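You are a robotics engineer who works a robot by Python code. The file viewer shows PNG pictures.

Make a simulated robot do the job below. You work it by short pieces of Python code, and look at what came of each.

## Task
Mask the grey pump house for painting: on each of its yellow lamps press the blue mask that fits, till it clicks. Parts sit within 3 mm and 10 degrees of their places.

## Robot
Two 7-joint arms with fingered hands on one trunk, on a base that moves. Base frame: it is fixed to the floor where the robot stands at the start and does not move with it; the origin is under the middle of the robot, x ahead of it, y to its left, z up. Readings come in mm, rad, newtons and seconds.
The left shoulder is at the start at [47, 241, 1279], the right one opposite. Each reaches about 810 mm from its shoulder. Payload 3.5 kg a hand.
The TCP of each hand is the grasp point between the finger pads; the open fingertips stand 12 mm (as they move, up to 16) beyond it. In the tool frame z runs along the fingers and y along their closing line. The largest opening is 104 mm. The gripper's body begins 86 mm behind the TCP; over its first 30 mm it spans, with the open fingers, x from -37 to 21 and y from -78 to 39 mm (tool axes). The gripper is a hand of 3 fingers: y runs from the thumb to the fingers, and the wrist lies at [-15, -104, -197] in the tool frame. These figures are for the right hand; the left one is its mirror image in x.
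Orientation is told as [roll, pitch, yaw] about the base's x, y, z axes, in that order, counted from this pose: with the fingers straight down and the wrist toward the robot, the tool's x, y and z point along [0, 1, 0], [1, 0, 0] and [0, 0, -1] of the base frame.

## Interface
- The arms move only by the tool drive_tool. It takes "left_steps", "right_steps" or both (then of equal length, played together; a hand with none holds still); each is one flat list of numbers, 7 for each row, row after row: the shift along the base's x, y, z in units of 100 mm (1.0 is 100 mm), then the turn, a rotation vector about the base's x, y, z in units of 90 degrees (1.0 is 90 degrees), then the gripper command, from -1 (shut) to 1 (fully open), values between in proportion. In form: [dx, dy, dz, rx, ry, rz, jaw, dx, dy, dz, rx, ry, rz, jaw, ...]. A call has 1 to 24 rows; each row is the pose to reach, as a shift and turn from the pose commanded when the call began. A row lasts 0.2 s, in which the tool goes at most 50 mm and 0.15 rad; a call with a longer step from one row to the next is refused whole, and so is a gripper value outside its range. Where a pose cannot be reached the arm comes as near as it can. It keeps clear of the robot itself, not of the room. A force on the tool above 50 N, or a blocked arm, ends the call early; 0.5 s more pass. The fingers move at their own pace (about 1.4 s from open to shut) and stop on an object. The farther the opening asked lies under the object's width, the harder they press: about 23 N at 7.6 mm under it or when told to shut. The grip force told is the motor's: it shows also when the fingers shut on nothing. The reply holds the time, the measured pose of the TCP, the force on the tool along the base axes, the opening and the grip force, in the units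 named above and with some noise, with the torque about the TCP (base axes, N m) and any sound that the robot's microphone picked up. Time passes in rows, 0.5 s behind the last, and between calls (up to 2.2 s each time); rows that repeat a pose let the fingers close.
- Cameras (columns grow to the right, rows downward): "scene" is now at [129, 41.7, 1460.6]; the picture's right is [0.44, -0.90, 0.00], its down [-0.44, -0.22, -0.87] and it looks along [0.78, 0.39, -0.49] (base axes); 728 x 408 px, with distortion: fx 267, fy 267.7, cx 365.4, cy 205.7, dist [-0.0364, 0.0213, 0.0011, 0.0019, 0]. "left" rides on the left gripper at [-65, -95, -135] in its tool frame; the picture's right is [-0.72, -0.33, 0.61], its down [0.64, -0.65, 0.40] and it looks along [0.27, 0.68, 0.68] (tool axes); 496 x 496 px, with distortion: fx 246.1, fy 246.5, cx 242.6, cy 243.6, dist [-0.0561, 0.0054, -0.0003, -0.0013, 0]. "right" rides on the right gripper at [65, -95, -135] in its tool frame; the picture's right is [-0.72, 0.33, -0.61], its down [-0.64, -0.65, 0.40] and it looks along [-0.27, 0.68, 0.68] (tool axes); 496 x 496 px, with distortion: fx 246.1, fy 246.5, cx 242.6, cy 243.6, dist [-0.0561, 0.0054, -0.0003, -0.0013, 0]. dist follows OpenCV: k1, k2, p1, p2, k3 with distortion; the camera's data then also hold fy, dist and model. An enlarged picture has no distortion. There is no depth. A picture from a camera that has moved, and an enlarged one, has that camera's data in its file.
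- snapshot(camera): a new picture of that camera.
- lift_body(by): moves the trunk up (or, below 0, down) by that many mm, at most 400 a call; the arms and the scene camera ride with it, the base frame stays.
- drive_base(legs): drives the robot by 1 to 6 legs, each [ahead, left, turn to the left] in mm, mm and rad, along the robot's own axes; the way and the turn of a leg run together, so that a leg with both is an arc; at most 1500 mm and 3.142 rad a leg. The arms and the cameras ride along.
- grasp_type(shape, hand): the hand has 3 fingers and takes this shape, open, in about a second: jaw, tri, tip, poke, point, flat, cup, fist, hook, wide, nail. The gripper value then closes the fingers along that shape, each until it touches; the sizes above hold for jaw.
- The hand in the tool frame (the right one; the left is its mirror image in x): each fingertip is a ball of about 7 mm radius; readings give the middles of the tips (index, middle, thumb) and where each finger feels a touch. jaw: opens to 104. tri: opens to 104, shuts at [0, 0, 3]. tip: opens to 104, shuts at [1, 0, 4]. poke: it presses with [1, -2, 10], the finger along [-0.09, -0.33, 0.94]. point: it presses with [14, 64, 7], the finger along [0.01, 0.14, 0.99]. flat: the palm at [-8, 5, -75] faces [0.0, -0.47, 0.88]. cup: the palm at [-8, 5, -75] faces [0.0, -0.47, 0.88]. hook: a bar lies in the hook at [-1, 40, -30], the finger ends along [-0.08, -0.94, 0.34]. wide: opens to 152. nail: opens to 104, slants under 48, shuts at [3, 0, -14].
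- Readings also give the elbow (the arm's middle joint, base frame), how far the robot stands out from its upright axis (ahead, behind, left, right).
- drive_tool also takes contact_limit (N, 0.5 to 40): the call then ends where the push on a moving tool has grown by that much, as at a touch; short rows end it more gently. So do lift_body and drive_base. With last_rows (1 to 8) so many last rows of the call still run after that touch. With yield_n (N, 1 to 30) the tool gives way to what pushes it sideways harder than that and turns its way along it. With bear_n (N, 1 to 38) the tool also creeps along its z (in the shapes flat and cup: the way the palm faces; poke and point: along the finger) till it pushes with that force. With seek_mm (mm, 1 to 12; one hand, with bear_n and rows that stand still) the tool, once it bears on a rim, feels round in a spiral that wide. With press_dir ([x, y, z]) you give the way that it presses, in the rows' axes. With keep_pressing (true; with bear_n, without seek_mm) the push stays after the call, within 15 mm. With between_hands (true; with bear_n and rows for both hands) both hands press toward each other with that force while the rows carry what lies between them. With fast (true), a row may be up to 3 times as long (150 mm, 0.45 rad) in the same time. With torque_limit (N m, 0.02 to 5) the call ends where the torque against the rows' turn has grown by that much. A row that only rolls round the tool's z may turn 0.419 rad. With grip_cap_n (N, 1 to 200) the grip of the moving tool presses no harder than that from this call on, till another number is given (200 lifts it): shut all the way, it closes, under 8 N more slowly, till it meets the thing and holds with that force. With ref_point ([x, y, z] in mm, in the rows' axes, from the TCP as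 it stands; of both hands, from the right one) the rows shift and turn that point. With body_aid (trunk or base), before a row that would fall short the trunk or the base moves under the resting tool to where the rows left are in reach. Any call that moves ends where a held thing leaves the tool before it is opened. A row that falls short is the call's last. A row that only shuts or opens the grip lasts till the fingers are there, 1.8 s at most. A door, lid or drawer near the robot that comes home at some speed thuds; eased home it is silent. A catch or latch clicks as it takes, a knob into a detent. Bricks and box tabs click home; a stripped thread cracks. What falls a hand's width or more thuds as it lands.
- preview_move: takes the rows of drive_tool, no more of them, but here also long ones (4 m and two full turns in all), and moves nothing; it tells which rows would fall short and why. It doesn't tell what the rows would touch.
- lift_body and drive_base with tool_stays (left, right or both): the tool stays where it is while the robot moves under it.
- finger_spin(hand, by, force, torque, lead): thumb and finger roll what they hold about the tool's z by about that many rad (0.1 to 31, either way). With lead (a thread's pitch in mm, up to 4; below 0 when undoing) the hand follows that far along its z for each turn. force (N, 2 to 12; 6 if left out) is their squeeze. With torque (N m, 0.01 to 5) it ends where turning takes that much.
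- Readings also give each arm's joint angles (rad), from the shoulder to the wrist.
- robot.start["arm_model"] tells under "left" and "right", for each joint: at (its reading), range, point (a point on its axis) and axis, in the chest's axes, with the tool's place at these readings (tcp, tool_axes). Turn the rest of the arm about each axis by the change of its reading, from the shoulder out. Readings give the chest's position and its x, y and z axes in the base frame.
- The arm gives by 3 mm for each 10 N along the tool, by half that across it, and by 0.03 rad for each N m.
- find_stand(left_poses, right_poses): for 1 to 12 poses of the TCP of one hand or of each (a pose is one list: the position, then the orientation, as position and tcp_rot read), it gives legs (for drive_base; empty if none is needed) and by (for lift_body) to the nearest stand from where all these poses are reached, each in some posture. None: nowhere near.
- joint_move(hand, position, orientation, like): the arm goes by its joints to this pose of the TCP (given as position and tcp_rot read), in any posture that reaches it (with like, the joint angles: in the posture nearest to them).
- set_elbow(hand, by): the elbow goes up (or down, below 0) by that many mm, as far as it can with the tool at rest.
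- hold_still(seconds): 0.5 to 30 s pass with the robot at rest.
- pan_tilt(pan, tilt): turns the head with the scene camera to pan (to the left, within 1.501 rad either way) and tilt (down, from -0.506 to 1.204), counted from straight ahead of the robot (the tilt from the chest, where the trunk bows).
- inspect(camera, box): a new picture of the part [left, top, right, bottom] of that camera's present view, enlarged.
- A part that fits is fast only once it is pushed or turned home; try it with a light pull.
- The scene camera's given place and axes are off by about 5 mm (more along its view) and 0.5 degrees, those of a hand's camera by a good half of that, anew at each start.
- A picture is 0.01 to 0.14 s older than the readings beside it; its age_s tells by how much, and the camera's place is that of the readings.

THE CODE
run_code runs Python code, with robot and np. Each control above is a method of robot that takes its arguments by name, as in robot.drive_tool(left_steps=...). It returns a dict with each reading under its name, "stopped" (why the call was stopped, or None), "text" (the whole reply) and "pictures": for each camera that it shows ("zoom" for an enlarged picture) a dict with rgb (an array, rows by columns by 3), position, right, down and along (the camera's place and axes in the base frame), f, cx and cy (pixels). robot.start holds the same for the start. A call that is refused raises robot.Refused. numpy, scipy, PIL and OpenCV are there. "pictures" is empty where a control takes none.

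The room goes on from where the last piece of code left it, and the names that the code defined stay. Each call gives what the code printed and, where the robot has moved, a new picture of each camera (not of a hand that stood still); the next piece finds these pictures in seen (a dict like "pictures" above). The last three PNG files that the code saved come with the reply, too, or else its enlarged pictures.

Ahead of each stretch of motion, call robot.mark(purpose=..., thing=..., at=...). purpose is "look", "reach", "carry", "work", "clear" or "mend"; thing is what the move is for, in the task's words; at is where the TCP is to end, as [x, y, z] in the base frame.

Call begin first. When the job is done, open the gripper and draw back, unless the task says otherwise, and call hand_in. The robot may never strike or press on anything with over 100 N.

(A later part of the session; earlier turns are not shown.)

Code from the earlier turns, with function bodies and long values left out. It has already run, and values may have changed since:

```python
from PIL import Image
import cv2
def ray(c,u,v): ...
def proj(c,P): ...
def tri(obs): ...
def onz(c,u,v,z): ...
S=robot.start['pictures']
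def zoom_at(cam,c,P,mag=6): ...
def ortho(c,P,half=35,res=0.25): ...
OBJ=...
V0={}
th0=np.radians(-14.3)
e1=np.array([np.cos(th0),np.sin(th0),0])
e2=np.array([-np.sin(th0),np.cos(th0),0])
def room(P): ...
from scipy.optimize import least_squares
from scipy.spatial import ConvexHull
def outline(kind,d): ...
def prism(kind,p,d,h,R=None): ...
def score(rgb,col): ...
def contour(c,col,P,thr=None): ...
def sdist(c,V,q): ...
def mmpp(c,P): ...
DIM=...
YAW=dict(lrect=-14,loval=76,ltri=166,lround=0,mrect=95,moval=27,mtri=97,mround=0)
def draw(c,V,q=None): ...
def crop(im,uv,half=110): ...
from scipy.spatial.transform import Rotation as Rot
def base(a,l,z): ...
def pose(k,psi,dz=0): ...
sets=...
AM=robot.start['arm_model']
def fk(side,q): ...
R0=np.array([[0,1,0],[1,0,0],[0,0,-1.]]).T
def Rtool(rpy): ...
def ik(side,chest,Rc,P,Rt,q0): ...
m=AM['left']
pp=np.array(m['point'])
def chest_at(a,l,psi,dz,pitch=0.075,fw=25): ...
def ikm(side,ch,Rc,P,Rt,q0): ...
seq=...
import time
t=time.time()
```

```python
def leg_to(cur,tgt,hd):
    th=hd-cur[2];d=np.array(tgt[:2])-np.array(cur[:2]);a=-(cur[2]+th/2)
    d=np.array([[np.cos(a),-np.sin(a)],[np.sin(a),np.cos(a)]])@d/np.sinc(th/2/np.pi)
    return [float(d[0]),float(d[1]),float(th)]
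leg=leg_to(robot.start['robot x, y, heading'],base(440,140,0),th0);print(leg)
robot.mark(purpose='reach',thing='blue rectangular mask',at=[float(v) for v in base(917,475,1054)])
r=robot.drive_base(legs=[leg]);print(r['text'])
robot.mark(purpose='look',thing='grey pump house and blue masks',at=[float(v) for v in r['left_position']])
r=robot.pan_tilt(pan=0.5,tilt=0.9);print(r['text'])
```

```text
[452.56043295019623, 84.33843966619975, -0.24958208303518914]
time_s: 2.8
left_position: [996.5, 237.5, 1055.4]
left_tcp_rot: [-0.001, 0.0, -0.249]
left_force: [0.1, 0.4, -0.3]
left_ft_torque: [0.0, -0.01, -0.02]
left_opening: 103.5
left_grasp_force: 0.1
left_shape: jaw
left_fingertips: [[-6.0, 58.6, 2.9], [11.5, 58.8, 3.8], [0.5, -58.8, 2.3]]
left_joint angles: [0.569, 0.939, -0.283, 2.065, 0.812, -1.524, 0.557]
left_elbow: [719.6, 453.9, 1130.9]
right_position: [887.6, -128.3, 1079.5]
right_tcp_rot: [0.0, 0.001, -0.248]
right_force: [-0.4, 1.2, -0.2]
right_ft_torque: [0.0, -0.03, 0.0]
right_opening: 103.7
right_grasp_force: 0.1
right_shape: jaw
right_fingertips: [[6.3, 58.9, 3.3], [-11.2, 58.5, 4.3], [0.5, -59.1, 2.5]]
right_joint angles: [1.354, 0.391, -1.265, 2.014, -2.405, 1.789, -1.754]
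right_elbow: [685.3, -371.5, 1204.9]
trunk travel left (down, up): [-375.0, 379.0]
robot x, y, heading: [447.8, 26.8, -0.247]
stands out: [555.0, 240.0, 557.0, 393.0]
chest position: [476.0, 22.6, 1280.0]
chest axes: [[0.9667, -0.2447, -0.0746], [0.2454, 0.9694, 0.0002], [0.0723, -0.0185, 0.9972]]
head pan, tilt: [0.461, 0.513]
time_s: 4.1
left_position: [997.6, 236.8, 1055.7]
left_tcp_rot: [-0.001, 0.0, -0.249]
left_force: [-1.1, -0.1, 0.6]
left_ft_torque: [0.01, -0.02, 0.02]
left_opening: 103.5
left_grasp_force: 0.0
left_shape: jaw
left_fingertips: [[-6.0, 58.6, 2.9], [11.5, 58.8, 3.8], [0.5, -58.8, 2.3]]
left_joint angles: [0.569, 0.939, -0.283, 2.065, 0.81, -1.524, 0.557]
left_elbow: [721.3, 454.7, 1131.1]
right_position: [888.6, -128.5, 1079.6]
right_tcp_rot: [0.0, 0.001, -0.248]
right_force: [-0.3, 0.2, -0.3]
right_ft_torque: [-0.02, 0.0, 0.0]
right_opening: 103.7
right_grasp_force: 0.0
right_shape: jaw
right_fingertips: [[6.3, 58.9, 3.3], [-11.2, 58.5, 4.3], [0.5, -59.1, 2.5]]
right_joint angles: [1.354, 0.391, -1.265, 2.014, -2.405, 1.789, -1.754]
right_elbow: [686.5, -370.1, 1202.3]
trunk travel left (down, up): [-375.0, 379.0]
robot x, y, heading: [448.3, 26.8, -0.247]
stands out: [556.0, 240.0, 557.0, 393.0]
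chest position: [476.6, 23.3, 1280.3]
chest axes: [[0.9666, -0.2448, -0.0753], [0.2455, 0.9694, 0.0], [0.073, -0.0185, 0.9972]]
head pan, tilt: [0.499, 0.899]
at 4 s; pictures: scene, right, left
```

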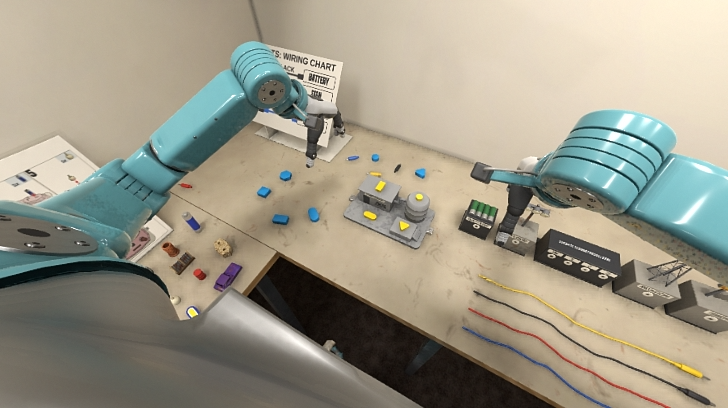

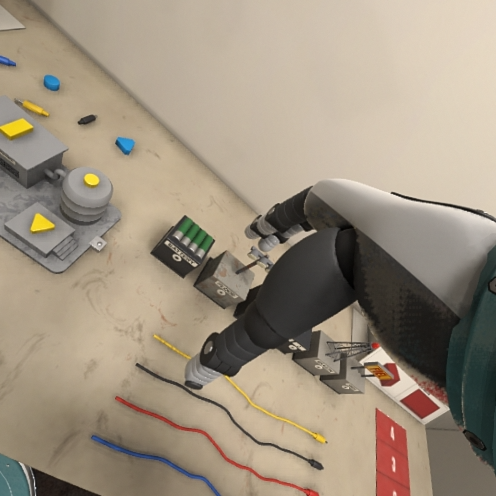

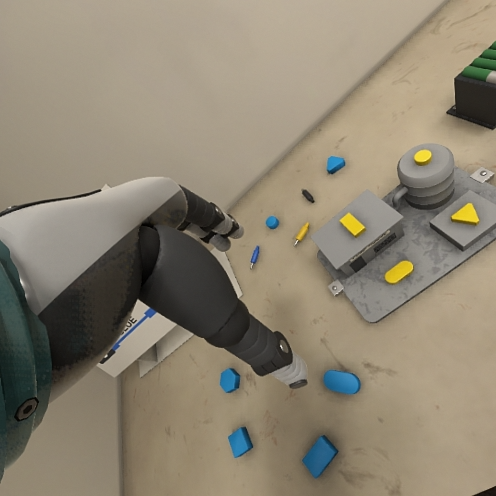

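```python
for i in range(3):
    rr=robot.snapshot(camera='left');c=rr['pictures']['left'];print(c['position'],c['along'],list(rr.keys()))
S1={c:robot.snapshot(camera=c)['pictures'][c] for c in ['scene','left','right']}
OBJ['mtri']=[1177,20,849]
V1={}
vis=dict(scene=list(OBJ),left=list(OBJ),right=['lrect','ltri','lround','mround','mtri'])
for cam in vis:
    for k in vis[cam]: V1[cam,k]=zoom_at(cam,S1[cam],OBJ[k])
print(V1['left','lrect']['position'],V1['left','ltri']['position'])
ims=[]
for cam in vis:
    row=[ortho(V1[cam,k],OBJ[k],half=35,res=0.4) if (cam,k) in V1 else np.zeros((175,175,3),np.uint8) for k in DIM]
    ims.append(np.hstack(row))
Image.fromarray(np.vstack(ims)).save('a.png')
Image.fromarray(robot.inspect(camera='left',box=[300,130,496,326])['pictures']['zoom']['rgb']).save('b.png')
Image.fromarray(robot.inspect(camera='scene',box=[320,160,460,260])['pictures']['zoom']['rgb']).save('c.png')
```

```text
[ 890.6  196.8 1187.9] [ 0.729  0.091 -0.678] ['stopped', 'text', 'taken', 'pictures']
[ 890.6  196.8 1187.9] [ 0.729  0.091 -0.678] ['stopped', 'text', 'taken', 'pictures']
[ 890.6  196.8 1187.9] [ 0.729  0.091 -0.678] ['stopped', 'text', 'taken', 'pictures']
[ 890.6  196.8 1187.9] [ 890.6  196.8 1187.9]
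at 4 s; pictures: a.png, b.png, c.png
```

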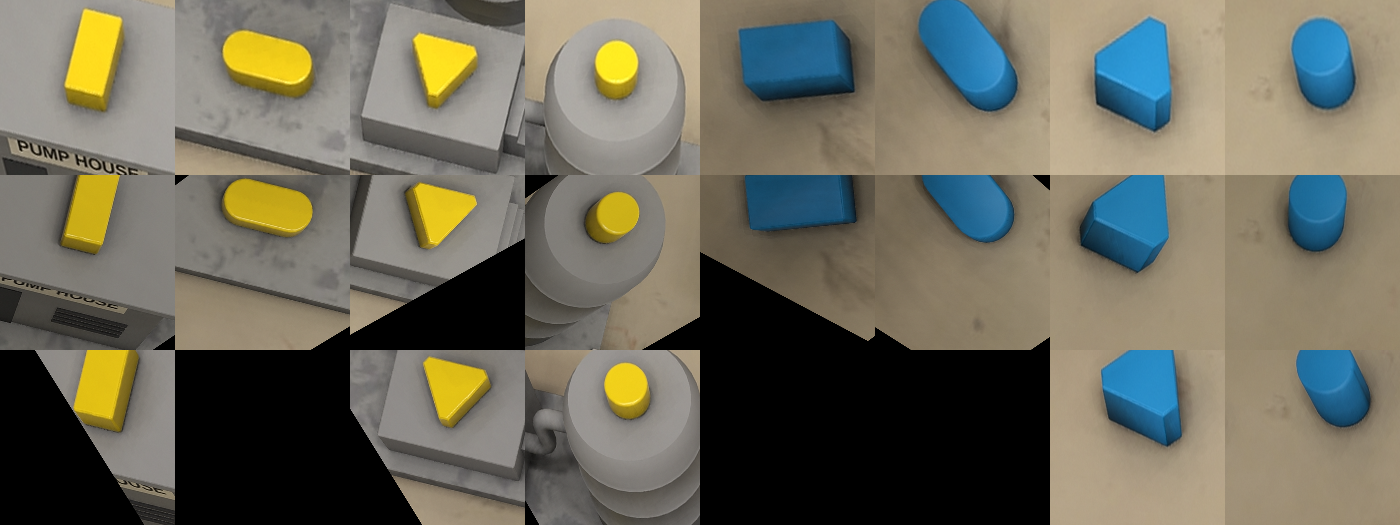

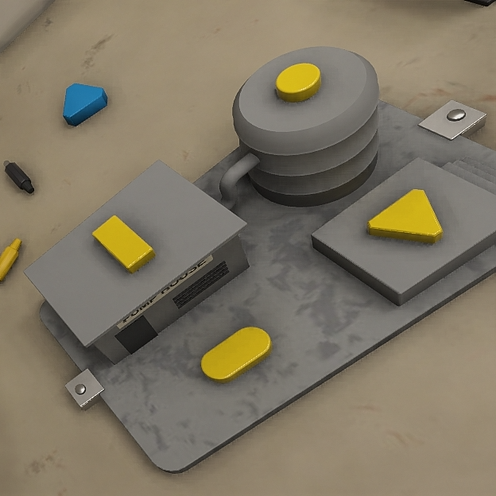

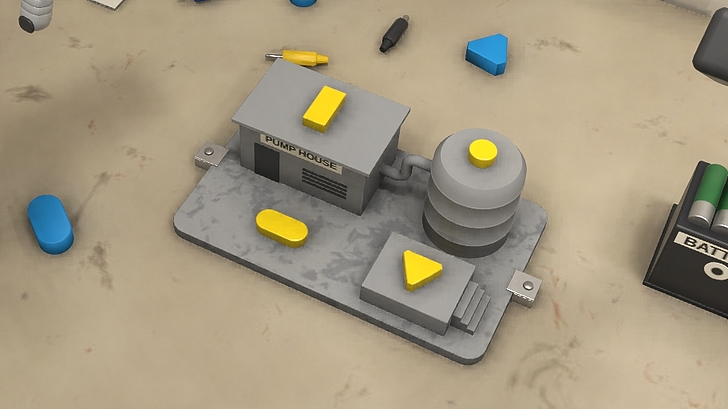

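```python
from scipy.sparse import lil_matrix
CAMS=['scene','left','right']
def corr(c,m,s=None,st=None):
    # m: mount error (3 shift, 3 turn) in camera axes; s: shot error; st: stand error x,y,yaw
    R=np.array([c['right'],c['down'],c['along']],float).T
    U,_,Vt=np.linalg.svd(R);R=U@Vt
    e=m if s is None else m+s
    p=np.array(c['position'],float)+R@e[:3];R=R@Rot.from_rotvec(e[3:]*1e-3).as_matrix()
    if st is not None:
        Z=Rot.from_euler('z',st[2]*1e-3).as_matrix();o=np.array([1000,200,0.])
        p=Z@(p-o)+o+[st[0],st[1],0];R=Z@R
    d=dict(c);d.update(position=p,right=R[:,0],down=R[:,1],along=R[:,2]);return d
OBS=[]
def addobs(cam,k,c,shot,stand,P=None,n=50):
    q=contour(c,'y' if k[0]=='l' else 'b',OBJ[k] if P is None else P);q=q[np.linspace(0,len(q)-1,n).astype(int)]
    OBS.append(dict(cam=cam,k=k,c=c,q=q,shot=shot,stand=stand))
for (cam,k),c in V0.items():
    if k in DIM and (cam,k) not in [('right','mtri'),('right','mround')]: addobs(cam,k,c,cam+'0',0)
for (cam,k),c in V1.items():
    if k in DIM: addobs(cam,k,c,cam+'1',1)
PAR={}
for c in CAMS: PAR['m',c]=np.zeros(6);PAR['b',c]=np.zeros(2)
YAW['moval']=39
for k in DIM: PAR['o',k]=np.r_[OBJ[k],np.radians(YAW[k]),DIM[k][0],DIM[k][1],0,0]
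REF=1
def objV(k,x): return prism(k[1:],x[:4],x[4:6],x[6],Rot.from_rotvec(x[7]*e1+x[8]*e2).as_matrix())
def camof(o,G): return corr(o['c'],G['m',o['cam']],G['s',o['shot']],G['st',o['stand']])
def prior(key,x):
    t,n=key
    if t=='m': return x/(np.array([4,4,7,7,7,7.]) if n=='scene' else np.array([2.5,2.5,4,4,4,4.]))
    if t=='s': return x/np.array([.5,.5,.5,1,1,1.])
    if t=='st': return x/(np.array([.01,.01,.01]) if n==REF else np.array([15,15,15.]))
    if t=='b': return x/1.0
    if t=='o': return np.r_[(x[3]-np.radians(YAW[n]))/0.3,(x[5]-DIM[n][0][1])/3,x[7:9]/(0.2 if n=='lrect' else 0.002)]
def bundle(nfev=25,loss='soft_l1',verbose=True):
    for o in OBS:
        PAR.setdefault(('s',o['shot']),np.zeros(6));PAR.setdefault(('st',o['stand']),np.zeros(3))
    keys=list(PAR);idx={};n=0
    for k in keys: idx[k]=np.arange(n,n+len(PAR[k]));n+=len(PAR[k])
    x=np.concatenate([PAR[k] for k in keys])
    def ores(o,G):
        c=camof(o,G);X=G['o',o['k']];mm=mmpp(c,X)
        return (sdist(c,objV(o['k'],X),o['q'])+G['b',o['cam']][0 if o['k'][0]=='l' else 1])/1.5
    def cost(G):
        return sum(np.sum(np.log1p((ores(o,G)/.7)**2))*.49 for o in OBS)+sum(np.sum(prior(k,G[k])**2) for k in keys)
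    lam=1e-4
    for it in range(nfev):
        G={k:x[idx[k]].copy() for k in keys};H=np.zeros((n,n));g=np.zeros(n)
        for o in OBS:
            r0=ores(o,G);dep=[('m',o['cam']),('b',o['cam']),('s',o['shot']),('st',o['stand']),('o',o['k'])];J=[]
            for d in dep:
                for j in range(len(G[d])):
                    h=1e-4 if d[0]=='o' and j in(3,7,8) else 1e-2
                    G[d][j]+=h;J.append((ores(o,G)-r0)/h);G[d][j]-=h
            J=np.array(J).T;ii=np.concatenate([idx[d] for d in dep])
            sc=max(.7,1.5*np.median(abs(r0)));w=1/(1+(r0/sc)**2)
            H[np.ix_(ii,ii)]+=J.T@(J*w[:,None]);g[ii]+=J.T@(w*r0)
        for k in keys:
            r0=prior(k,G[k]);J=np.array([(prior(k,G[k]+1e-4*e)-r0)/1e-4 for e in np.eye(len(G[k]))]).T
            H[np.ix_(idx[k],idx[k])]+=J.T@J;g[idx[k]]+=J.T@r0
        dx=-np.linalg.solve(H+1e-6*np.eye(n),g);x=x+dx
        if abs(dx).max()<0.02:break
    for k in keys: PAR[k]=x[idx[k]].copy()
    C=np.sqrt(np.diag(np.linalg.inv(H+1e-6*np.eye(n))))
    if verbose:
        print('it',it,'step',abs(dx).max().round(3))
        for k in keys:
            if k[0] in('m','st','b'): print(k,PAR[k].round(2),C[idx[k]].round(1))
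            if k[0]=='o': X=PAR[k];print(k[1],X[:3].round(1),'room',room(X[:3]).round(1),'psi',np.degrees(X[3]-th0).round(1),X[4:7].round(2),np.degrees(X[7:]).round(1),'sd',C[idx[k]][:3].round(1))
        print([(o['shot'],o['k'],float((np.median(abs(ores(o,PAR)))*1.5).round(1))) for o in OBS if np.median(abs(ores(o,PAR)))*1.5>0.6])
# first a coarse solve on outline centres
def coarse():
    for o in OBS:
        PAR.setdefault(('s',o['shot']),np.zeros(6));PAR.setdefault(('st',o['stand']),np.zeros(3))
    keys=[k for k in PAR if k[0] in('m','st')];ok=[k for k in PAR if k[0]=='o']
    def put(x):
        n=0
        for k in keys: PAR[k]=x[n:n+len(PAR[k])].copy();n+=len(PAR[k])
        for k in ok: PAR[k][:3]=x[n:n+3];n+=3
    def f(x):
        put(x);out=[]
        for o in OBS:
            c=camof(o,PAR);X=PAR['o',o['k']];uv=proj(c,objV(o['k'],X))
            out.append(((uv.min(0)+uv.max(0))/2-(o['q'].min(0)+o['q'].max(0))/2)/2)
        return np.concatenate(out+[prior(k,PAR[k]) for k in keys])
    s=least_squares(f,np.concatenate([PAR[k] for k in keys]+[PAR[k][:3] for k in ok]),loss='soft_l1',max_nfev=15);put(s.x);print(np.median(abs(s.fun)))
t=time.time();coarse();bundle(12);print(time.time()-t)
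```

```text
0.34955962227616766
it 11 step 0.4
('m', 'scene') [ 5.72  0.97 -5.3   6.   -2.75 -4.15] [1.9 1.6 2.3 1.8 2.2 2. ]
('b', 'scene') [0.65 0.21] [0.1 0.2]
('m', 'left') [-2.33  1.7  -0.73 -0.44 -0.47 -1.23] [1.7 1.7 2.8 1.7 2.1 2. ]
('b', 'left') [0.48 0.08] [0.2 0.2]
('m', 'right') [ 0.17  1.59  0.36 -4.93  1.66  1.7 ] [1.7 1.5 2.6 1.9 1.7 2.1]
('b', 'right') [0.68 0.17] [0.2 0.3]
lrect [1066.6  119.   892.9] room [1004.1  378.8  892.9] psi 0.4 [32.79 16.02  8.08] [-0.4 -0.4] sd [3.5 1.9 3.8]
loval [1000.8  131.2  840.1] room [937.4 374.4 840.1] psi 90.2 [36.74 15.58  9.11] [-0. -0.] sd [3.  1.9 4.2]
ltri [977.1  35.5 857.6] room [938.1 275.8 857.6] psi 180.4 [ 8.68 14.46  8.37] [-0. -0.] sd [2.9 1.9 4.1]
lround [1040.1   10.8  908.6] room [1005.2  267.3  908.6] psi 13.6 [17.19 17.    7.92] [ 0. -0.] sd [3.3 1.9 3.7]
mrect [929.3 370.6 835.7] room [809.  588.7 835.7] psi 110.3 [39.48 22.64 12.58] [-0. -0.] sd [2.7 3.  4.3]
moval [967.8 287.5 835.7] room [866.8 517.6 835.7] psi 53.1 [43.92 24.16 12.38] [ 0. -0.] sd [2.9 2.5 4.2]
mtri [1212.3   15.6  835.8] room [1170.9  314.5  835.8] psi 109.1 [12.19 17.89 12.72] [ 0. -0.] sd [4.5 2.1 4.2]
mround [1246.4  174.4  835.7] room [1164.7  476.9  835.7] psi 11.9 [23.97 23.   12.7 ] [ 0. -0.] sd [4.8 2.2 4.2]
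('st', 0) [ 1.41 -1.29 -1.04] [3.5 1.2 1. ]
('st', 1) [0. 0. 0.] [0. 0. 0.]
[('left0', 'ltri', 0.6), ('scene1', 'loval', 0.6), ('left1', 'loval', 0.7)]
15.101115942001343
at 4 s; pictures: none, as the robot has not moved
```

```python
LAST=r
CMD=dict(P=np.array(r['left_position'],float),R=Rot.from_euler('xyz',r['left_tcp_rot']),open=104.)
def jawv(o): return float(np.clip(o/52-1,-1,1))
def Rpsi(psi): return Rot.from_euler('z',np.radians(psi)+th0)
def plan(way,R1=None,open_=None,n=None,vmax=40,wmax=0.135,rspan=(0,1),ospan=(0,.7),ease=True):
    P0=CMD['P'];pts=np.array([P0]+[np.array(p,float) for p in way])
    if len(pts)>2: # round the corners
        for _ in range(3):
            new=[pts[0]]
            for i in range(len(pts)-1):
                a,b=pts[i],pts[i+1]
                if i>0:new.append(.75*a+.25*b)
                if i<len(pts)-2:new.append(.25*a+.75*b)
            pts=np.array(new+[pts[-1]])
    s=np.r_[0,np.cumsum(np.linalg.norm(np.diff(pts,axis=0),axis=1))];L=s[-1]
    rv=np.zeros(3) if R1 is None else (R1*CMD['R'].inv()).as_rotvec()
    o0=CMD['open'];o1=o0 if open_ is None else open_
    def ez(t,a=.25):
        if not ease: return t
        v=1/(1-a);return np.where(t<a,v*t*t/(2*a),np.where(t>1-a,1-v*(1-t)**2/(2*a),v*(t-a/2)))
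    for N in ([n] if n else range(2,25)):
        t=np.arange(N+1)/N;u=ez(t)
        P=np.stack([np.interp(u*L,s,pts[:,i]) for i in range(3)],1) if L>1e-9 else np.repeat(pts[:1],N+1,0)
        w=ez(np.clip((t-rspan[0])/(rspan[1]-rspan[0]),0,1),.12)
        if np.linalg.norm(np.diff(P,axis=0),axis=1).max()<=vmax and np.diff(w).max()*np.linalg.norm(rv)<=wmax:break
    op=o0+(o1-o0)*np.clip((t-ospan[0])/(ospan[1]-ospan[0]),0,1)
    rows=np.c_[(P-P0)/100,np.outer(w,rv)/(np.pi/2),[jawv(o) for o in op]][1:]
    return rows,dict(P=pts[-1].copy(),R=CMD['R'] if R1 is None else R1,open=o1)
def show(r):
    print({k:r[k] for k in ['stopped','time_s','left_position','left_tcp_rot','left_force','left_ft_torque','left_opening','left_grasp_force','left_fingertips','left_joint angles','left_elbow'] if k in r})
    skip=('right_','left_position','left_tcp_rot','left_force:','left_ft_torque','left_opening','left_grasp_force','left_fingertips','left_joint','left_elbow','left_shape','time_s','trunk','robot x','stands','chest axes','head pan')
    print(' | '.join(l for l in r['text'].split('\n') if not l.startswith(skip)))
def run(pl,**kw):
    global LAST
    rows,new=pl
    r=robot.drive_tool(left_steps=[float(v) for v in rows.ravel()],**kw);LAST=r
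    CMD.update(new)
    if r['stopped'] or 'bear_n' in kw or 'yield_n' in kw: CMD['P']=np.array(r['left_position'],float)
    show(r);print('cmd',CMD['P'].round(1),'err',(np.array(r['left_position'])-new['P']).round(1));return r
def prev(pl):
    r=robot.preview_move(left_steps=[float(v) for v in pl[0].ravel()]);print(len(pl[0]),'rows:',r['text']);return r
def mark(p,t,at): robot.mark(purpose=p,thing=t,at=[float(v) for v in at])
X=PAR['o','mrect'];tgt=X[:3]+[0,0,42]
pl=plan([tgt+[0,0,70],tgt],Rpsi(np.degrees(X[3]-th0)-90),48,rspan=(0,.85))
pv=prev(pl)
```

```text
9 rows: every row is in reach
left fingertips at the last pose, as now bent (base frame): [[988.0, 371.0, 874.0], [987.0, 388.0, 873.0], [871.0, 365.0, 875.0]]
at 4 s; pictures: scene
```

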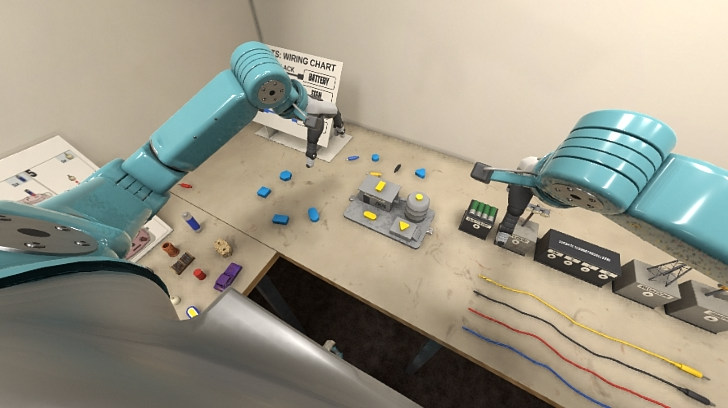

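```python
mark('reach','blue rectangular mask',X[:3])
r=run(pl)
def calib(c,cam): return corr(c,PAR['m',cam])
def grab(cam,ks,shot,stand,add=True,mag=None):
    c0=robot.snapshot(camera=cam)['pictures'][cam];out={}
    for k in ks:
        X=PAR['o',k];cc=corr(c0,PAR['m',cam],None,PAR['st',stand]);uv=proj(cc,objV(k,X));H,W=c0['rgb'].shape[:2]
        if uv.min()<3 or uv[:,0].max()>W-3 or uv[:,1].max()>H-3: print(k,'out of view');continue
        m=min(6,H/(np.ptp(uv,axis=0).max()*1.5+16))
        z=zoom_at(cam,cc,X[:3]-[0,0,X[6]/2],m);out[k]=z
    return out
def sheet(items,stand,name='a.png'):
    ims=[]
    for cam,k,z in items:
        cc=corr(z,PAR['m',cam],None,PAR['st',stand]);V=objV(k,PAR['o',k])
        ims.append(crop(draw(cc,V),proj(cc,V).mean(0),170))
    while len(ims)%4 and len(ims)>4: ims.append(ims[0]*0)
    Image.fromarray(np.vstack([np.hstack(ims[i:i+4]) for i in range(0,len(ims),4)])).save(name)
G=grab('left',list(DIM),'left2',1)
sheet([('left',k,z) for k,z in G.items()],1)
```

```text
{'stopped': None, 'time_s': 6.3, 'left_position': [930.0, 369.7, 875.9], 'left_tcp_rot': [-0.002, 0.001, 0.105], 'left_force': [0.1, 0.0, 0.8], 'left_ft_torque': [-0.01, -0.03, 0.01], 'left_opening': 46.8, 'left_grasp_force': 0.0, 'left_fingertips': [[-6.4, 31.8, 4.4], [11.0, 31.2, 4.2], [-0.8, -31.1, 3.3]], 'left_joint angles': [-0.312, 0.911, 0.11, 2.005, 0.452, -1.037, 0.752], 'left_elbow': [574.3, 494.3, 1100.3]}
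left joints allow a turn about the tool's z of: [0.698, -3.84] | chest position: [476.6, 23.3, 1280.3]
cmd [929.3 370.6 877.7] err [ 0.7 -0.9 -1.8]
lrect out of view
loval out of view
ltri out of view
lround out of view
mtri out of view
at 6 s; pictures: scene, left, a.png
```

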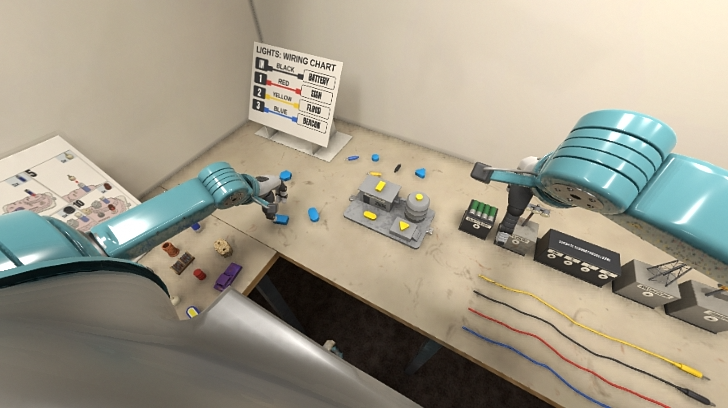

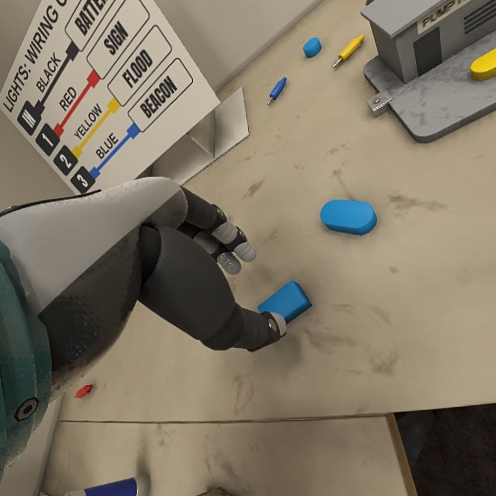

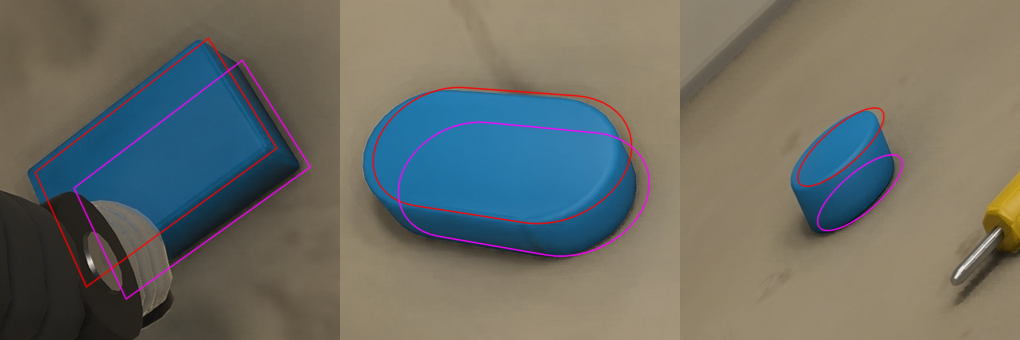

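```python
def addobs2(cam,k,z,shot,stand,n=50,tol=2.5):
    cc=corr(z,PAR['m',cam],None,PAR['st',stand]);X=PAR['o',k]
    q=contour(cc,'y' if k[0]=='l' else 'b',X[:3])
    # keep points on the convex outline that are not on a long hull chord
    h=ConvexHull(q).equations;d=(q@h[:,:2].T+h[:,2]).max(1);q=q[d>-1.5]
    d=sdist(cc,objV(k,X),q)*mmpp(cc,X);q=q[abs(d)<tol]
    q=q[np.linspace(0,len(q)-1,n).astype(int)]
    OBS.append(dict(cam=cam,k=k,c=z,q=q,shot=shot,stand=stand))
for k,z in G.items(): addobs2('left',k,z,'left2',1,tol=3.5 if k!='mround' else 8)
bundle(15)
ims=[]
for o in OBS[-3:]:
    cc=camof(o,PAR);V=objV(o['k'],PAR['o',o['k']]);ims.append(crop(draw(cc,V,o['q']),proj(cc,V).mean(0),170))
Image.fromarray(np.hstack(ims)).save('a.png')
zf=robot.inspect(camera='left',box=[170,190,340,360])['pictures']['zoom']
cc=calib(zf,'left');Rt=Rtool(LAST['left_tcp_rot']);tips=np.array(LAST['left_fingertips'])@Rt.T+LAST['left_position']
im=zf['rgb'].copy()
for T in tips:
    u,v=proj(cc,T)[0];cv2.circle(im,(int(u),int(v)),int(7/mmpp(cc,T)),(255,0,0),1)
Image.fromarray(im).save('b.png')
Image.fromarray(robot.inspect(camera='scene',box=[215,165,336,233])['pictures']['zoom']['rgb']).save('c.png')
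```

```text
it 14 step 0.289
('m', 'scene') [ 4.65  1.56 -6.86  7.25 -3.47 -3.29] [1.4 1.5 1.8 1.5 1.9 1.8]
('b', 'scene') [0.65 0.17] [0.1 0.1]
('m', 'left') [-2.8   2.76 -1.92 -0.97 -1.88 -0.13] [1.4 1.3 1.9 1.5 1.8 1.8]
('b', 'left') [0.47 0.01] [0.2 0.2]
('m', 'right') [-0.46  1.86 -0.93 -4.24  1.01  2.91] [1.4 1.3 1.8 1.7 1.6 1.9]
('b', 'right') [0.67 0.11] [0.2 0.2]
lrect [1066.3  120.7  893.1] room [1003.4  380.4  893.1] psi 0.4 [32.86 16.05  8.09] [-0.3 -0.4] sd [1.9 1.4 2.2]
loval [1000.5  133.1  840.2] room [936.6 376.1 840.2] psi 90.2 [36.81 15.6   9.13] [-0. -0.] sd [1.8 1.4 2.3]
ltri [976.7  37.2 857.5] room [937.3 277.2 857.5] psi 180.3 [ 8.7  14.48  8.38] [-0. -0.] sd [1.7 1.3 2.2]
lround [1039.7   12.2  908.7] room [1004.5  268.7  908.7] psi 10.9 [17.23 17.    7.92] [ 0. -0.] sd [1.9 1.4 2.1]
mrect [928.8 372.9 836.2] room [807.9 590.8 836.2] psi 110.3 [39.55 22.6  12.61] [0. 0.] sd [1.7 1.6 2.3]
moval [967.4 289.6 835.9] room [865.9 519.6 835.9] psi 53.1 [44.06 24.13 12.26] [ 0. -0.] sd [1.7 1.5 2.3]
mtri [1212.5   17.1  835.8] room [1170.7  316.1  835.8] psi 109.0 [12.19 17.91 12.73] [ 0. -0.] sd [2.4 1.6 2.3]
mround [1246.6  176.4  836.1] room [1164.4  478.8  836.1] psi 11.8 [23.97 23.   12.84] [-0. -0.] sd [2.5 1.6 2.3]
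('st', 0) [ 0.91 -0.77 -1.22] [1.7 1.  1. ]
('st', 1) [ 0. -0. -0.] [0. 0. 0.]
[('left0', 'ltri', 0.7), ('scene1', 'loval', 0.6), ('left1', 'loval', 0.7)]
at 6 s; pictures: a.png, b.png, c.png
```

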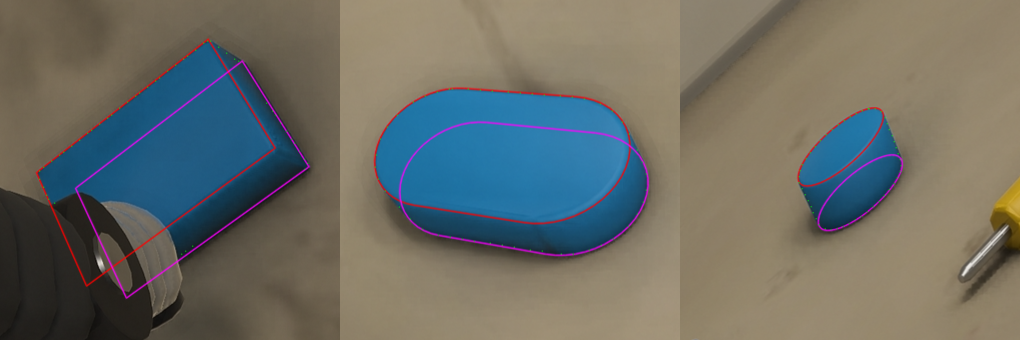

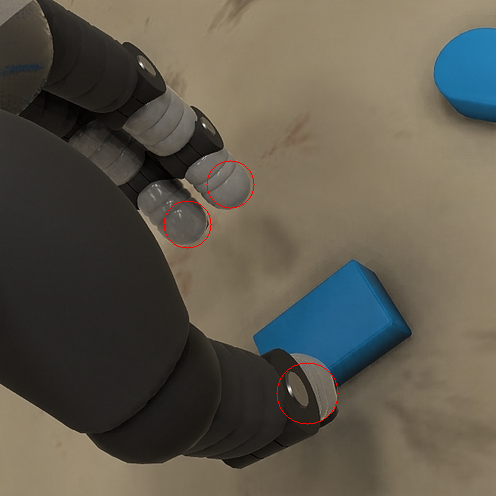

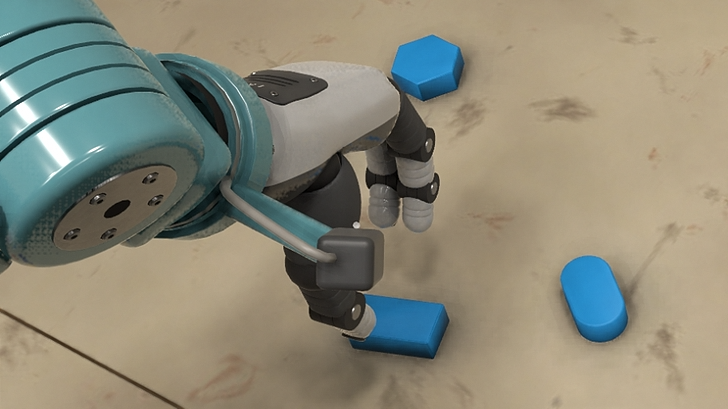

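```python
for cam in ['right','scene']:
    c=robot.snapshot(camera=cam)['pictures'][cam];print(cam,c['position'],S1[cam]['position'],c['along'],S1[cam]['along'])
def Rc(c):
    U,_,Vt=np.linalg.svd(np.array([c['right'],c['down'],c['along']],float).T);return U@Vt
RMOUNT=R0.T@Rc(S['left'])
print(RMOUNT.T, (R0.T@Rc(S['right'])).T)
RM=(R0.T@Rc(S['right']))*np.array([[-1],[1],[1]])*np.array([[-1,1,1]]);RMOUNT=RM
def tool_from_cam(c):
    R=Rc(c)@RMOUNT.T;return np.array(c['position'])-R@[-65,-95,-135],R
for c,rd in [(S['left'],robot.start['left_position']),(S1['left'],[997.6,236.8,1055.7]),(zf,LAST['left_position'])]:
    p,R=tool_from_cam(c);print(p,rd,Rot.from_matrix(R@R0.T).as_euler('xyz'))
```

```text
right [ 811.8  -44.4 1214.5] [ 811.8  -44.3 1214.4] [ 0.597 -0.43  -0.677] [ 0.597 -0.43  -0.677]
scene [ 570.1   37.8 1427.1] [ 570.    37.9 1427.1] [ 0.603  0.155 -0.783] [ 0.603  0.155 -0.783]
[[-0.72  -0.327  0.612]
 [ 0.64  -0.654  0.404]
 [ 0.268  0.683  0.68 ]] [[-0.718  0.327 -0.615]
 [-0.642 -0.653  0.403]
 [-0.27   0.684  0.678]]
[ 480.405  334.184 1052.411] [479.6, 334.6, 1054.4] [-0.003  0.001  0.001]
[ 998.795  236.027 1052.881] [997.6, 236.8, 1055.7] [-0.002 -0.001 -0.249]
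[931.378 370.414 874.962] [930.0, 369.7, 875.9] [-0.002 -0.     0.104]
at 6 s; pictures: none, as the robot has not moved
```

```python
RMOUNT=R0.T@Rc(S['left'])
CT=[]
def note_ct(c,r):
    R=Rc(c)@RMOUNT.T;CT.append(R.T@(np.array(c['position'])-r['left_position']))
for c,rd in [(S['left'],robot.start['left_position']),(S1['left'],[997.6,236.8,1055.7]),(zf,LAST['left_position'])]: note_ct(c,dict(left_position=rd))
def tool_from_cam(c=None):
    if c is None: c=robot.snapshot(camera='left')['pictures']['left']
    R=Rc(c)@RMOUNT.T;return np.array(c['position'])-R@np.mean(CT,0),R
_run=run
def run(pl,**kw):
    r=_run(pl,**kw)
    if 'left' in r['pictures']:
        note_ct(r['pictures']['left'],r);p,R=tool_from_cam(r['pictures']['left'])
        e=Rot.from_matrix(R@R0.T).as_euler('xyz');print('tcp by cam',p.round(1),'rp',e[:2].round(3),'psi',np.degrees(e[2]-th0).round(1))
    return r
p,R=tool_from_cam();bias=p-CMD['P'];print(bias)
X=PAR['o','mrect'];tgt=X[:3]+[0,0,1.0]-R[:,0]*1.0-bias
mark('reach','blue rectangular mask',tgt)
r=run(plan([tgt+[0,0,15],tgt],open_=40,n=4),contact_limit=3)
```

```text
[ 0.827 -0.234 -0.869]
{'stopped': None, 'time_s': 8.3, 'left_position': [929.0, 372.8, 836.8], 'left_tcp_rot': [-0.002, 0.003, 0.105], 'left_force': [0.0, 0.2, 0.0], 'left_ft_torque': [-0.01, 0.03, 0.02], 'left_opening': 40.8, 'left_grasp_force': 0.0, 'left_fingertips': [[-5.6, 27.3, 4.0], [11.9, 27.6, 4.5], [0.5, -28.2, 3.3]], 'left_joint angles': [-0.283, 0.846, 0.04, 1.899, 0.387, -0.944, 0.728], 'left_elbow': [569.0, 478.9, 1083.6]}
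left joints allow a turn about the tool's z of: [0.524, -3.665] | chest position: [476.7, 23.3, 1280.3]
cmd [928.1 372.1 838. ] err [ 0.9  0.7 -1.2]
at 8 s; pictures: scene, left
```

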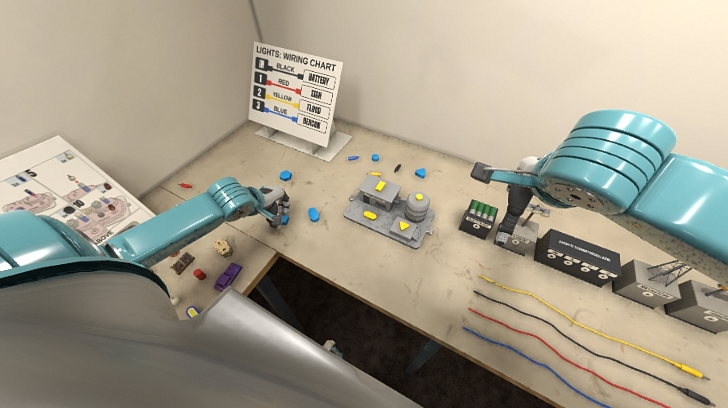

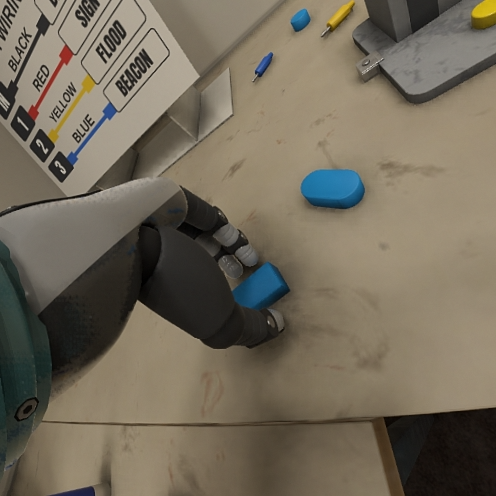

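```python
def run(pl,**kw):
    r=_run(pl,**kw)
    c=robot.snapshot(camera='left')['pictures']['left']
    note_ct(c,r);p,R=tool_from_cam(c)
    e=Rot.from_matrix(R@R0.T).as_euler('xyz');print('tcp by cam',p.round(1),'rp',e[:2].round(3),'psi',np.degrees(e[2]-th0).round(1))
    return r
note_ct(robot.snapshot(camera='left')['pictures']['left'],LAST)
G=grab('left',['mrect','moval','mround'],'left3',1)
for k,z in G.items(): addobs2('left',k,z,'left3',1,tol=1.5 if k!='mround' else 4)
sheet([('left',k,z) for k,z in G.items()],1)
def hold(open_,n=1):
    return np.array([[0,0,0,0,0,0,jawv(open_)]]*n,float),dict(P=CMD['P'].copy(),R=CMD['R'],open=open_)
r=run(hold(12))
zf=robot.inspect(camera='left',box=[200,230,320,350])['pictures']['zoom'];Image.fromarray(zf['rgb']).save('b.png')
zs=robot.inspect(camera='scene',box=[215,175,336,243])['pictures']['zoom'];Image.fromarray(zs['rgb']).save('c.png')
```

```text
{'stopped': None, 'time_s': 9.7, 'left_position': [928.9, 372.7, 837.0], 'left_tcp_rot': [-0.002, 0.001, 0.105], 'left_force': [1.1, 0.1, 0.0], 'left_ft_torque': [-0.01, -0.04, 0.05], 'left_opening': 17.4, 'left_grasp_force': 21.4, 'left_fingertips': [[-7.1, 14.1, 4.0], [10.7, 16.1, 3.8], [-0.3, -18.2, 2.8]], 'left_joint angles': [-0.284, 0.846, 0.04, 1.899, 0.387, -0.944, 0.728], 'left_elbow': [569.0, 478.9, 1083.6]}
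left_mean force: [-0.04, -0.05, 0.01] | left_touch: [[-6.5, 9.7, 4.1], [11.3, 10.8, 3.3], [0.1, -13.6, 3.3]] | left joints allow a turn about the tool's z of: [0.524, -3.665] | chest position: [476.6, 23.3, 1280.3]
cmd [928.1 372.1 838. ] err [ 0.8  0.6 -1. ]
tcp by cam [928.8 372.1 837.3] rp [0.001 0.   ] psi 20.3
at 10 s; pictures: scene, left, a.png, b.png, c.png
```

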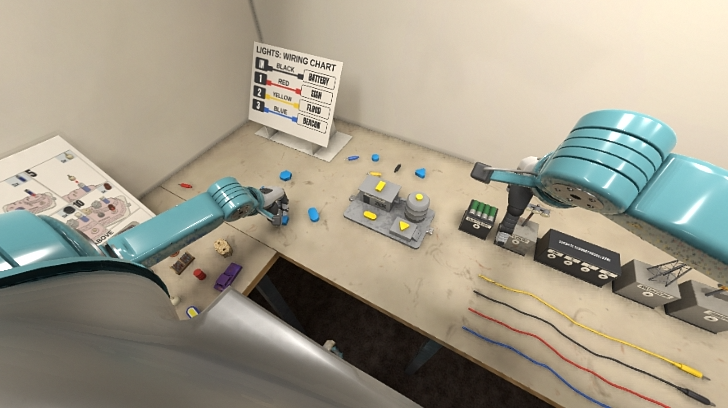

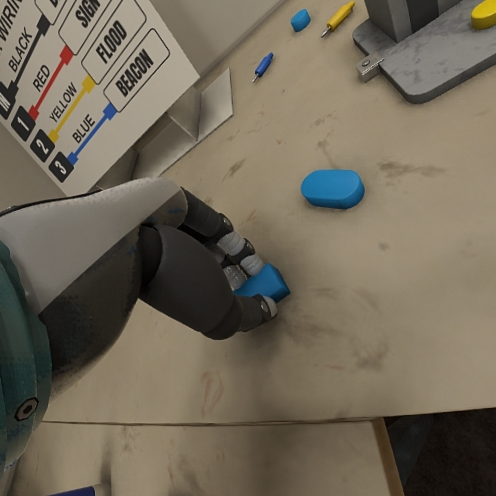

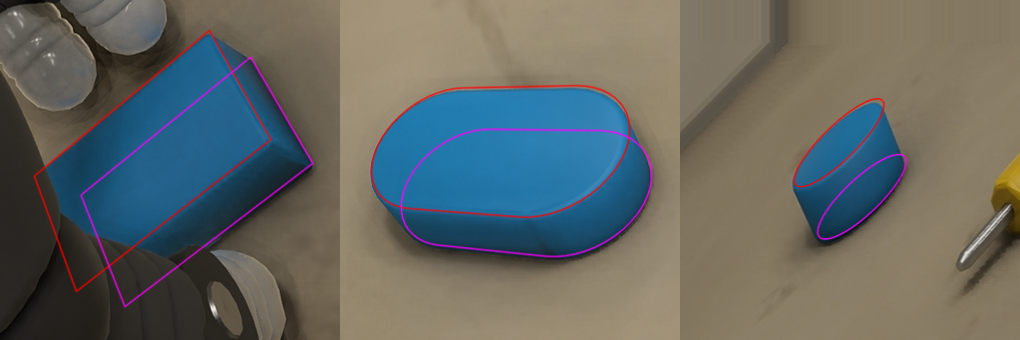

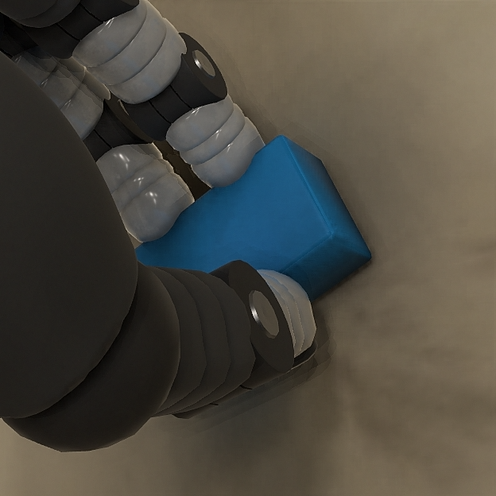

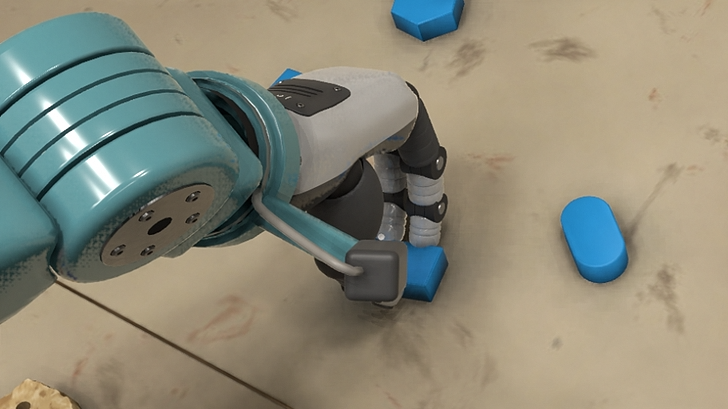

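```python
def prior(key,x):
    t,n=key
    if t=='m': return x/(np.array([4,4,7,7,7,7.]) if n=='scene' else np.array([2.5,2.5,4,4,4,4.]))
    if t=='s': return x/np.array([.25,.25,.25,.7,.7,.7])
    if t=='st': return x/(np.array([.01,.01,.01]) if n==REF else np.array([5,5,5.]))
    if t=='b': return x/1.0
    if t=='o': return np.r_[(x[3]-np.radians(YAW[n]))/0.3,(x[5]-DIM[n][0][1])/3,x[7:9]/0.002]
bundle(10)
HELD0=(zf,zs)
L=PAR['o','lrect'];tgt=L[:3]+[0,0,34]
P0=CMD['P']
pl=plan([P0+[0,0,75],(P0+tgt)/2*[1,1,0]+[0,0,965],tgt+[0,0,35],tgt],Rpsi(-90+0.4),vmax=35,rspan=(.1,.93))
pv=prev(pl)
if 'every row is in reach' in pv['text']:
    mark('carry','blue rectangular mask',L[:3]+[0,0,5])
    r=run(pl)
```

```text
it 9 step 0.309
('m', 'scene') [ 4.55  2.09 -7.87  8.18 -4.07 -3.28] [1.3 1.2 1.4 1.2 1.9 1.6]
('b', 'scene') [0.61 0.19] [0.1 0.1]
('m', 'left') [-2.95  3.03 -2.61 -1.29 -3.26 -0.03] [1.2 1.2 1.5 1.3 1.5 1.5]
('b', 'left') [0.42 0.05] [0.2 0.2]
('m', 'right') [-0.56  2.31 -1.56 -3.47  0.87  3.45] [1.2 1.1 1.5 1.5 1.4 1.6]
('b', 'right') [0.62 0.15] [0.2 0.2]
lrect [1066.2  121.2  893.4] room [1003.2  380.8  893.4] psi 0.6 [32.95 16.    8.16] [-0. -0.] sd [1.5 1.2 1.7]
loval [1000.2  133.6  840.3] room [936.2 376.5 840.3] psi 90.1 [36.82 15.6   9.09] [-0. -0.] sd [1.5 1.1 1.7]
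ltri [976.5  37.5 857.6] room [937.  277.6 857.6] psi 180.4 [ 8.71 14.49  8.33] [-0. -0.] sd [1.4 1.1 1.7]
lround [1039.5   12.6  908.9] room [1004.2  269.   908.9] psi 12.4 [17.21 17.    7.91] [ 0. -0.] sd [1.5 1.2 1.7]
mrect [928.3 373.6 836.6] room [807.3 591.3 836.6] psi 110.3 [39.58 22.58 12.69] [0. 0.] sd [1.4 1.2 1.7]
moval [967.  290.2 836.3] room [865.4 520.1 836.3] psi 53.2 [44.14 24.14 12.33] [ 0. -0.] sd [1.4 1.2 1.7]
mtri [1212.7   17.6  835.9] room [1170.8  316.6  835.9] psi 109.0 [12.22 17.95 12.77] [ 0. -0.] sd [1.9 1.4 1.8]
mround [1246.9  177.1  836.3] room [1164.6  479.6  836.3] psi 13.3 [23.98 23.   12.97] [-0. -0.] sd [1.9 1.4 1.7]
('st', 0) [ 0.59 -0.88 -1.2 ] [0.9 1.  0.8]
('st', 1) [0. 0. 0.] [0. 0. 0.]
[('left0', 'ltri', 0.7), ('scene1', 'loval', 0.6), ('left1', 'loval', 0.7)]
20 rows: every row is in reach
left fingertips at the last pose, as now bent (base frame): [[1056.0, 109.0, 922.0], [1073.0, 103.0, 922.0], [1071.0, 139.0, 923.0]]
{'stopped': 'stopped in row 15 (left hand): the held thing left the tool; the commanded pose is now the measured one', 'time_s': 13.1, 'left_position': [1023.6, 202.5, 964.9], 'left_tcp_rot': [-0.001, -0.002, -1.216], 'left_force': [-0.6, 0.8, 0.1], 'left_ft_torque': [-0.03, 0.0, -0.03], 'left_opening': 11.8, 'left_grasp_force': 17.1, 'left_fingertips': [[-6.0, 7.4, 2.4], [10.5, 8.3, 2.0], [-0.4, -3.8, -1.3]], 'left_joint angles': [0.719, 0.836, -0.511, 1.494, 1.386, -1.264, -0.712], 'left_elbow': [753.1, 423.3, 1126.3]}
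left joints allow a turn about the tool's z of: [1.396, -2.094] | chest position: [476.7, 22.8, 1280.7] | heard: thud | stopped in row 15 (left hand): the held thing left the tool; the commanded pose is now the measured one
cmd [1023.6  202.5  964.9] err [-42.6  81.3  37.5]
tcp by cam [1024.3  202.6  964.3] rp [-0.001 -0.   ] psi -55.3
at 13 s; pictures: scene, left
```

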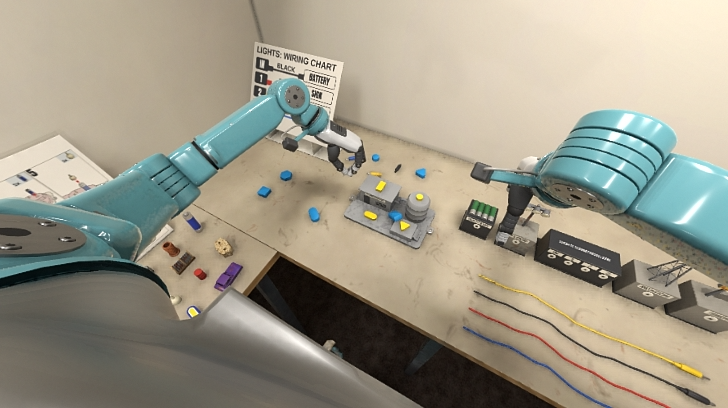

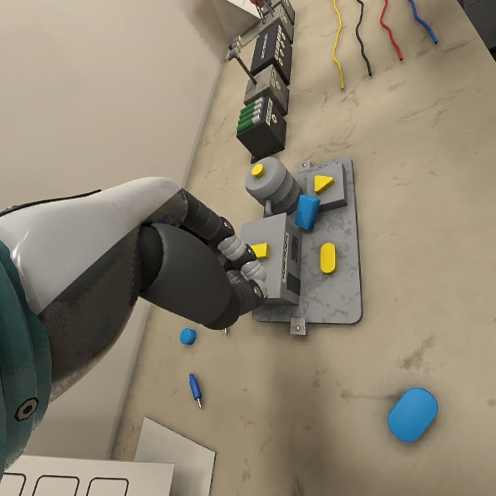

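```python
za=robot.inspect(camera='scene',box=[335,180,456,248])['pictures']['zoom']
zb=robot.inspect(camera='left',box=[265,168,349,252])['pictures']['zoom']
zc=robot.inspect(camera='right',box=[0,140,110,250])['pictures']['zoom']
```

```text
at 13 s; pictures: 111_zoom.png, 112_zoom.png, 113_zoom.png
```

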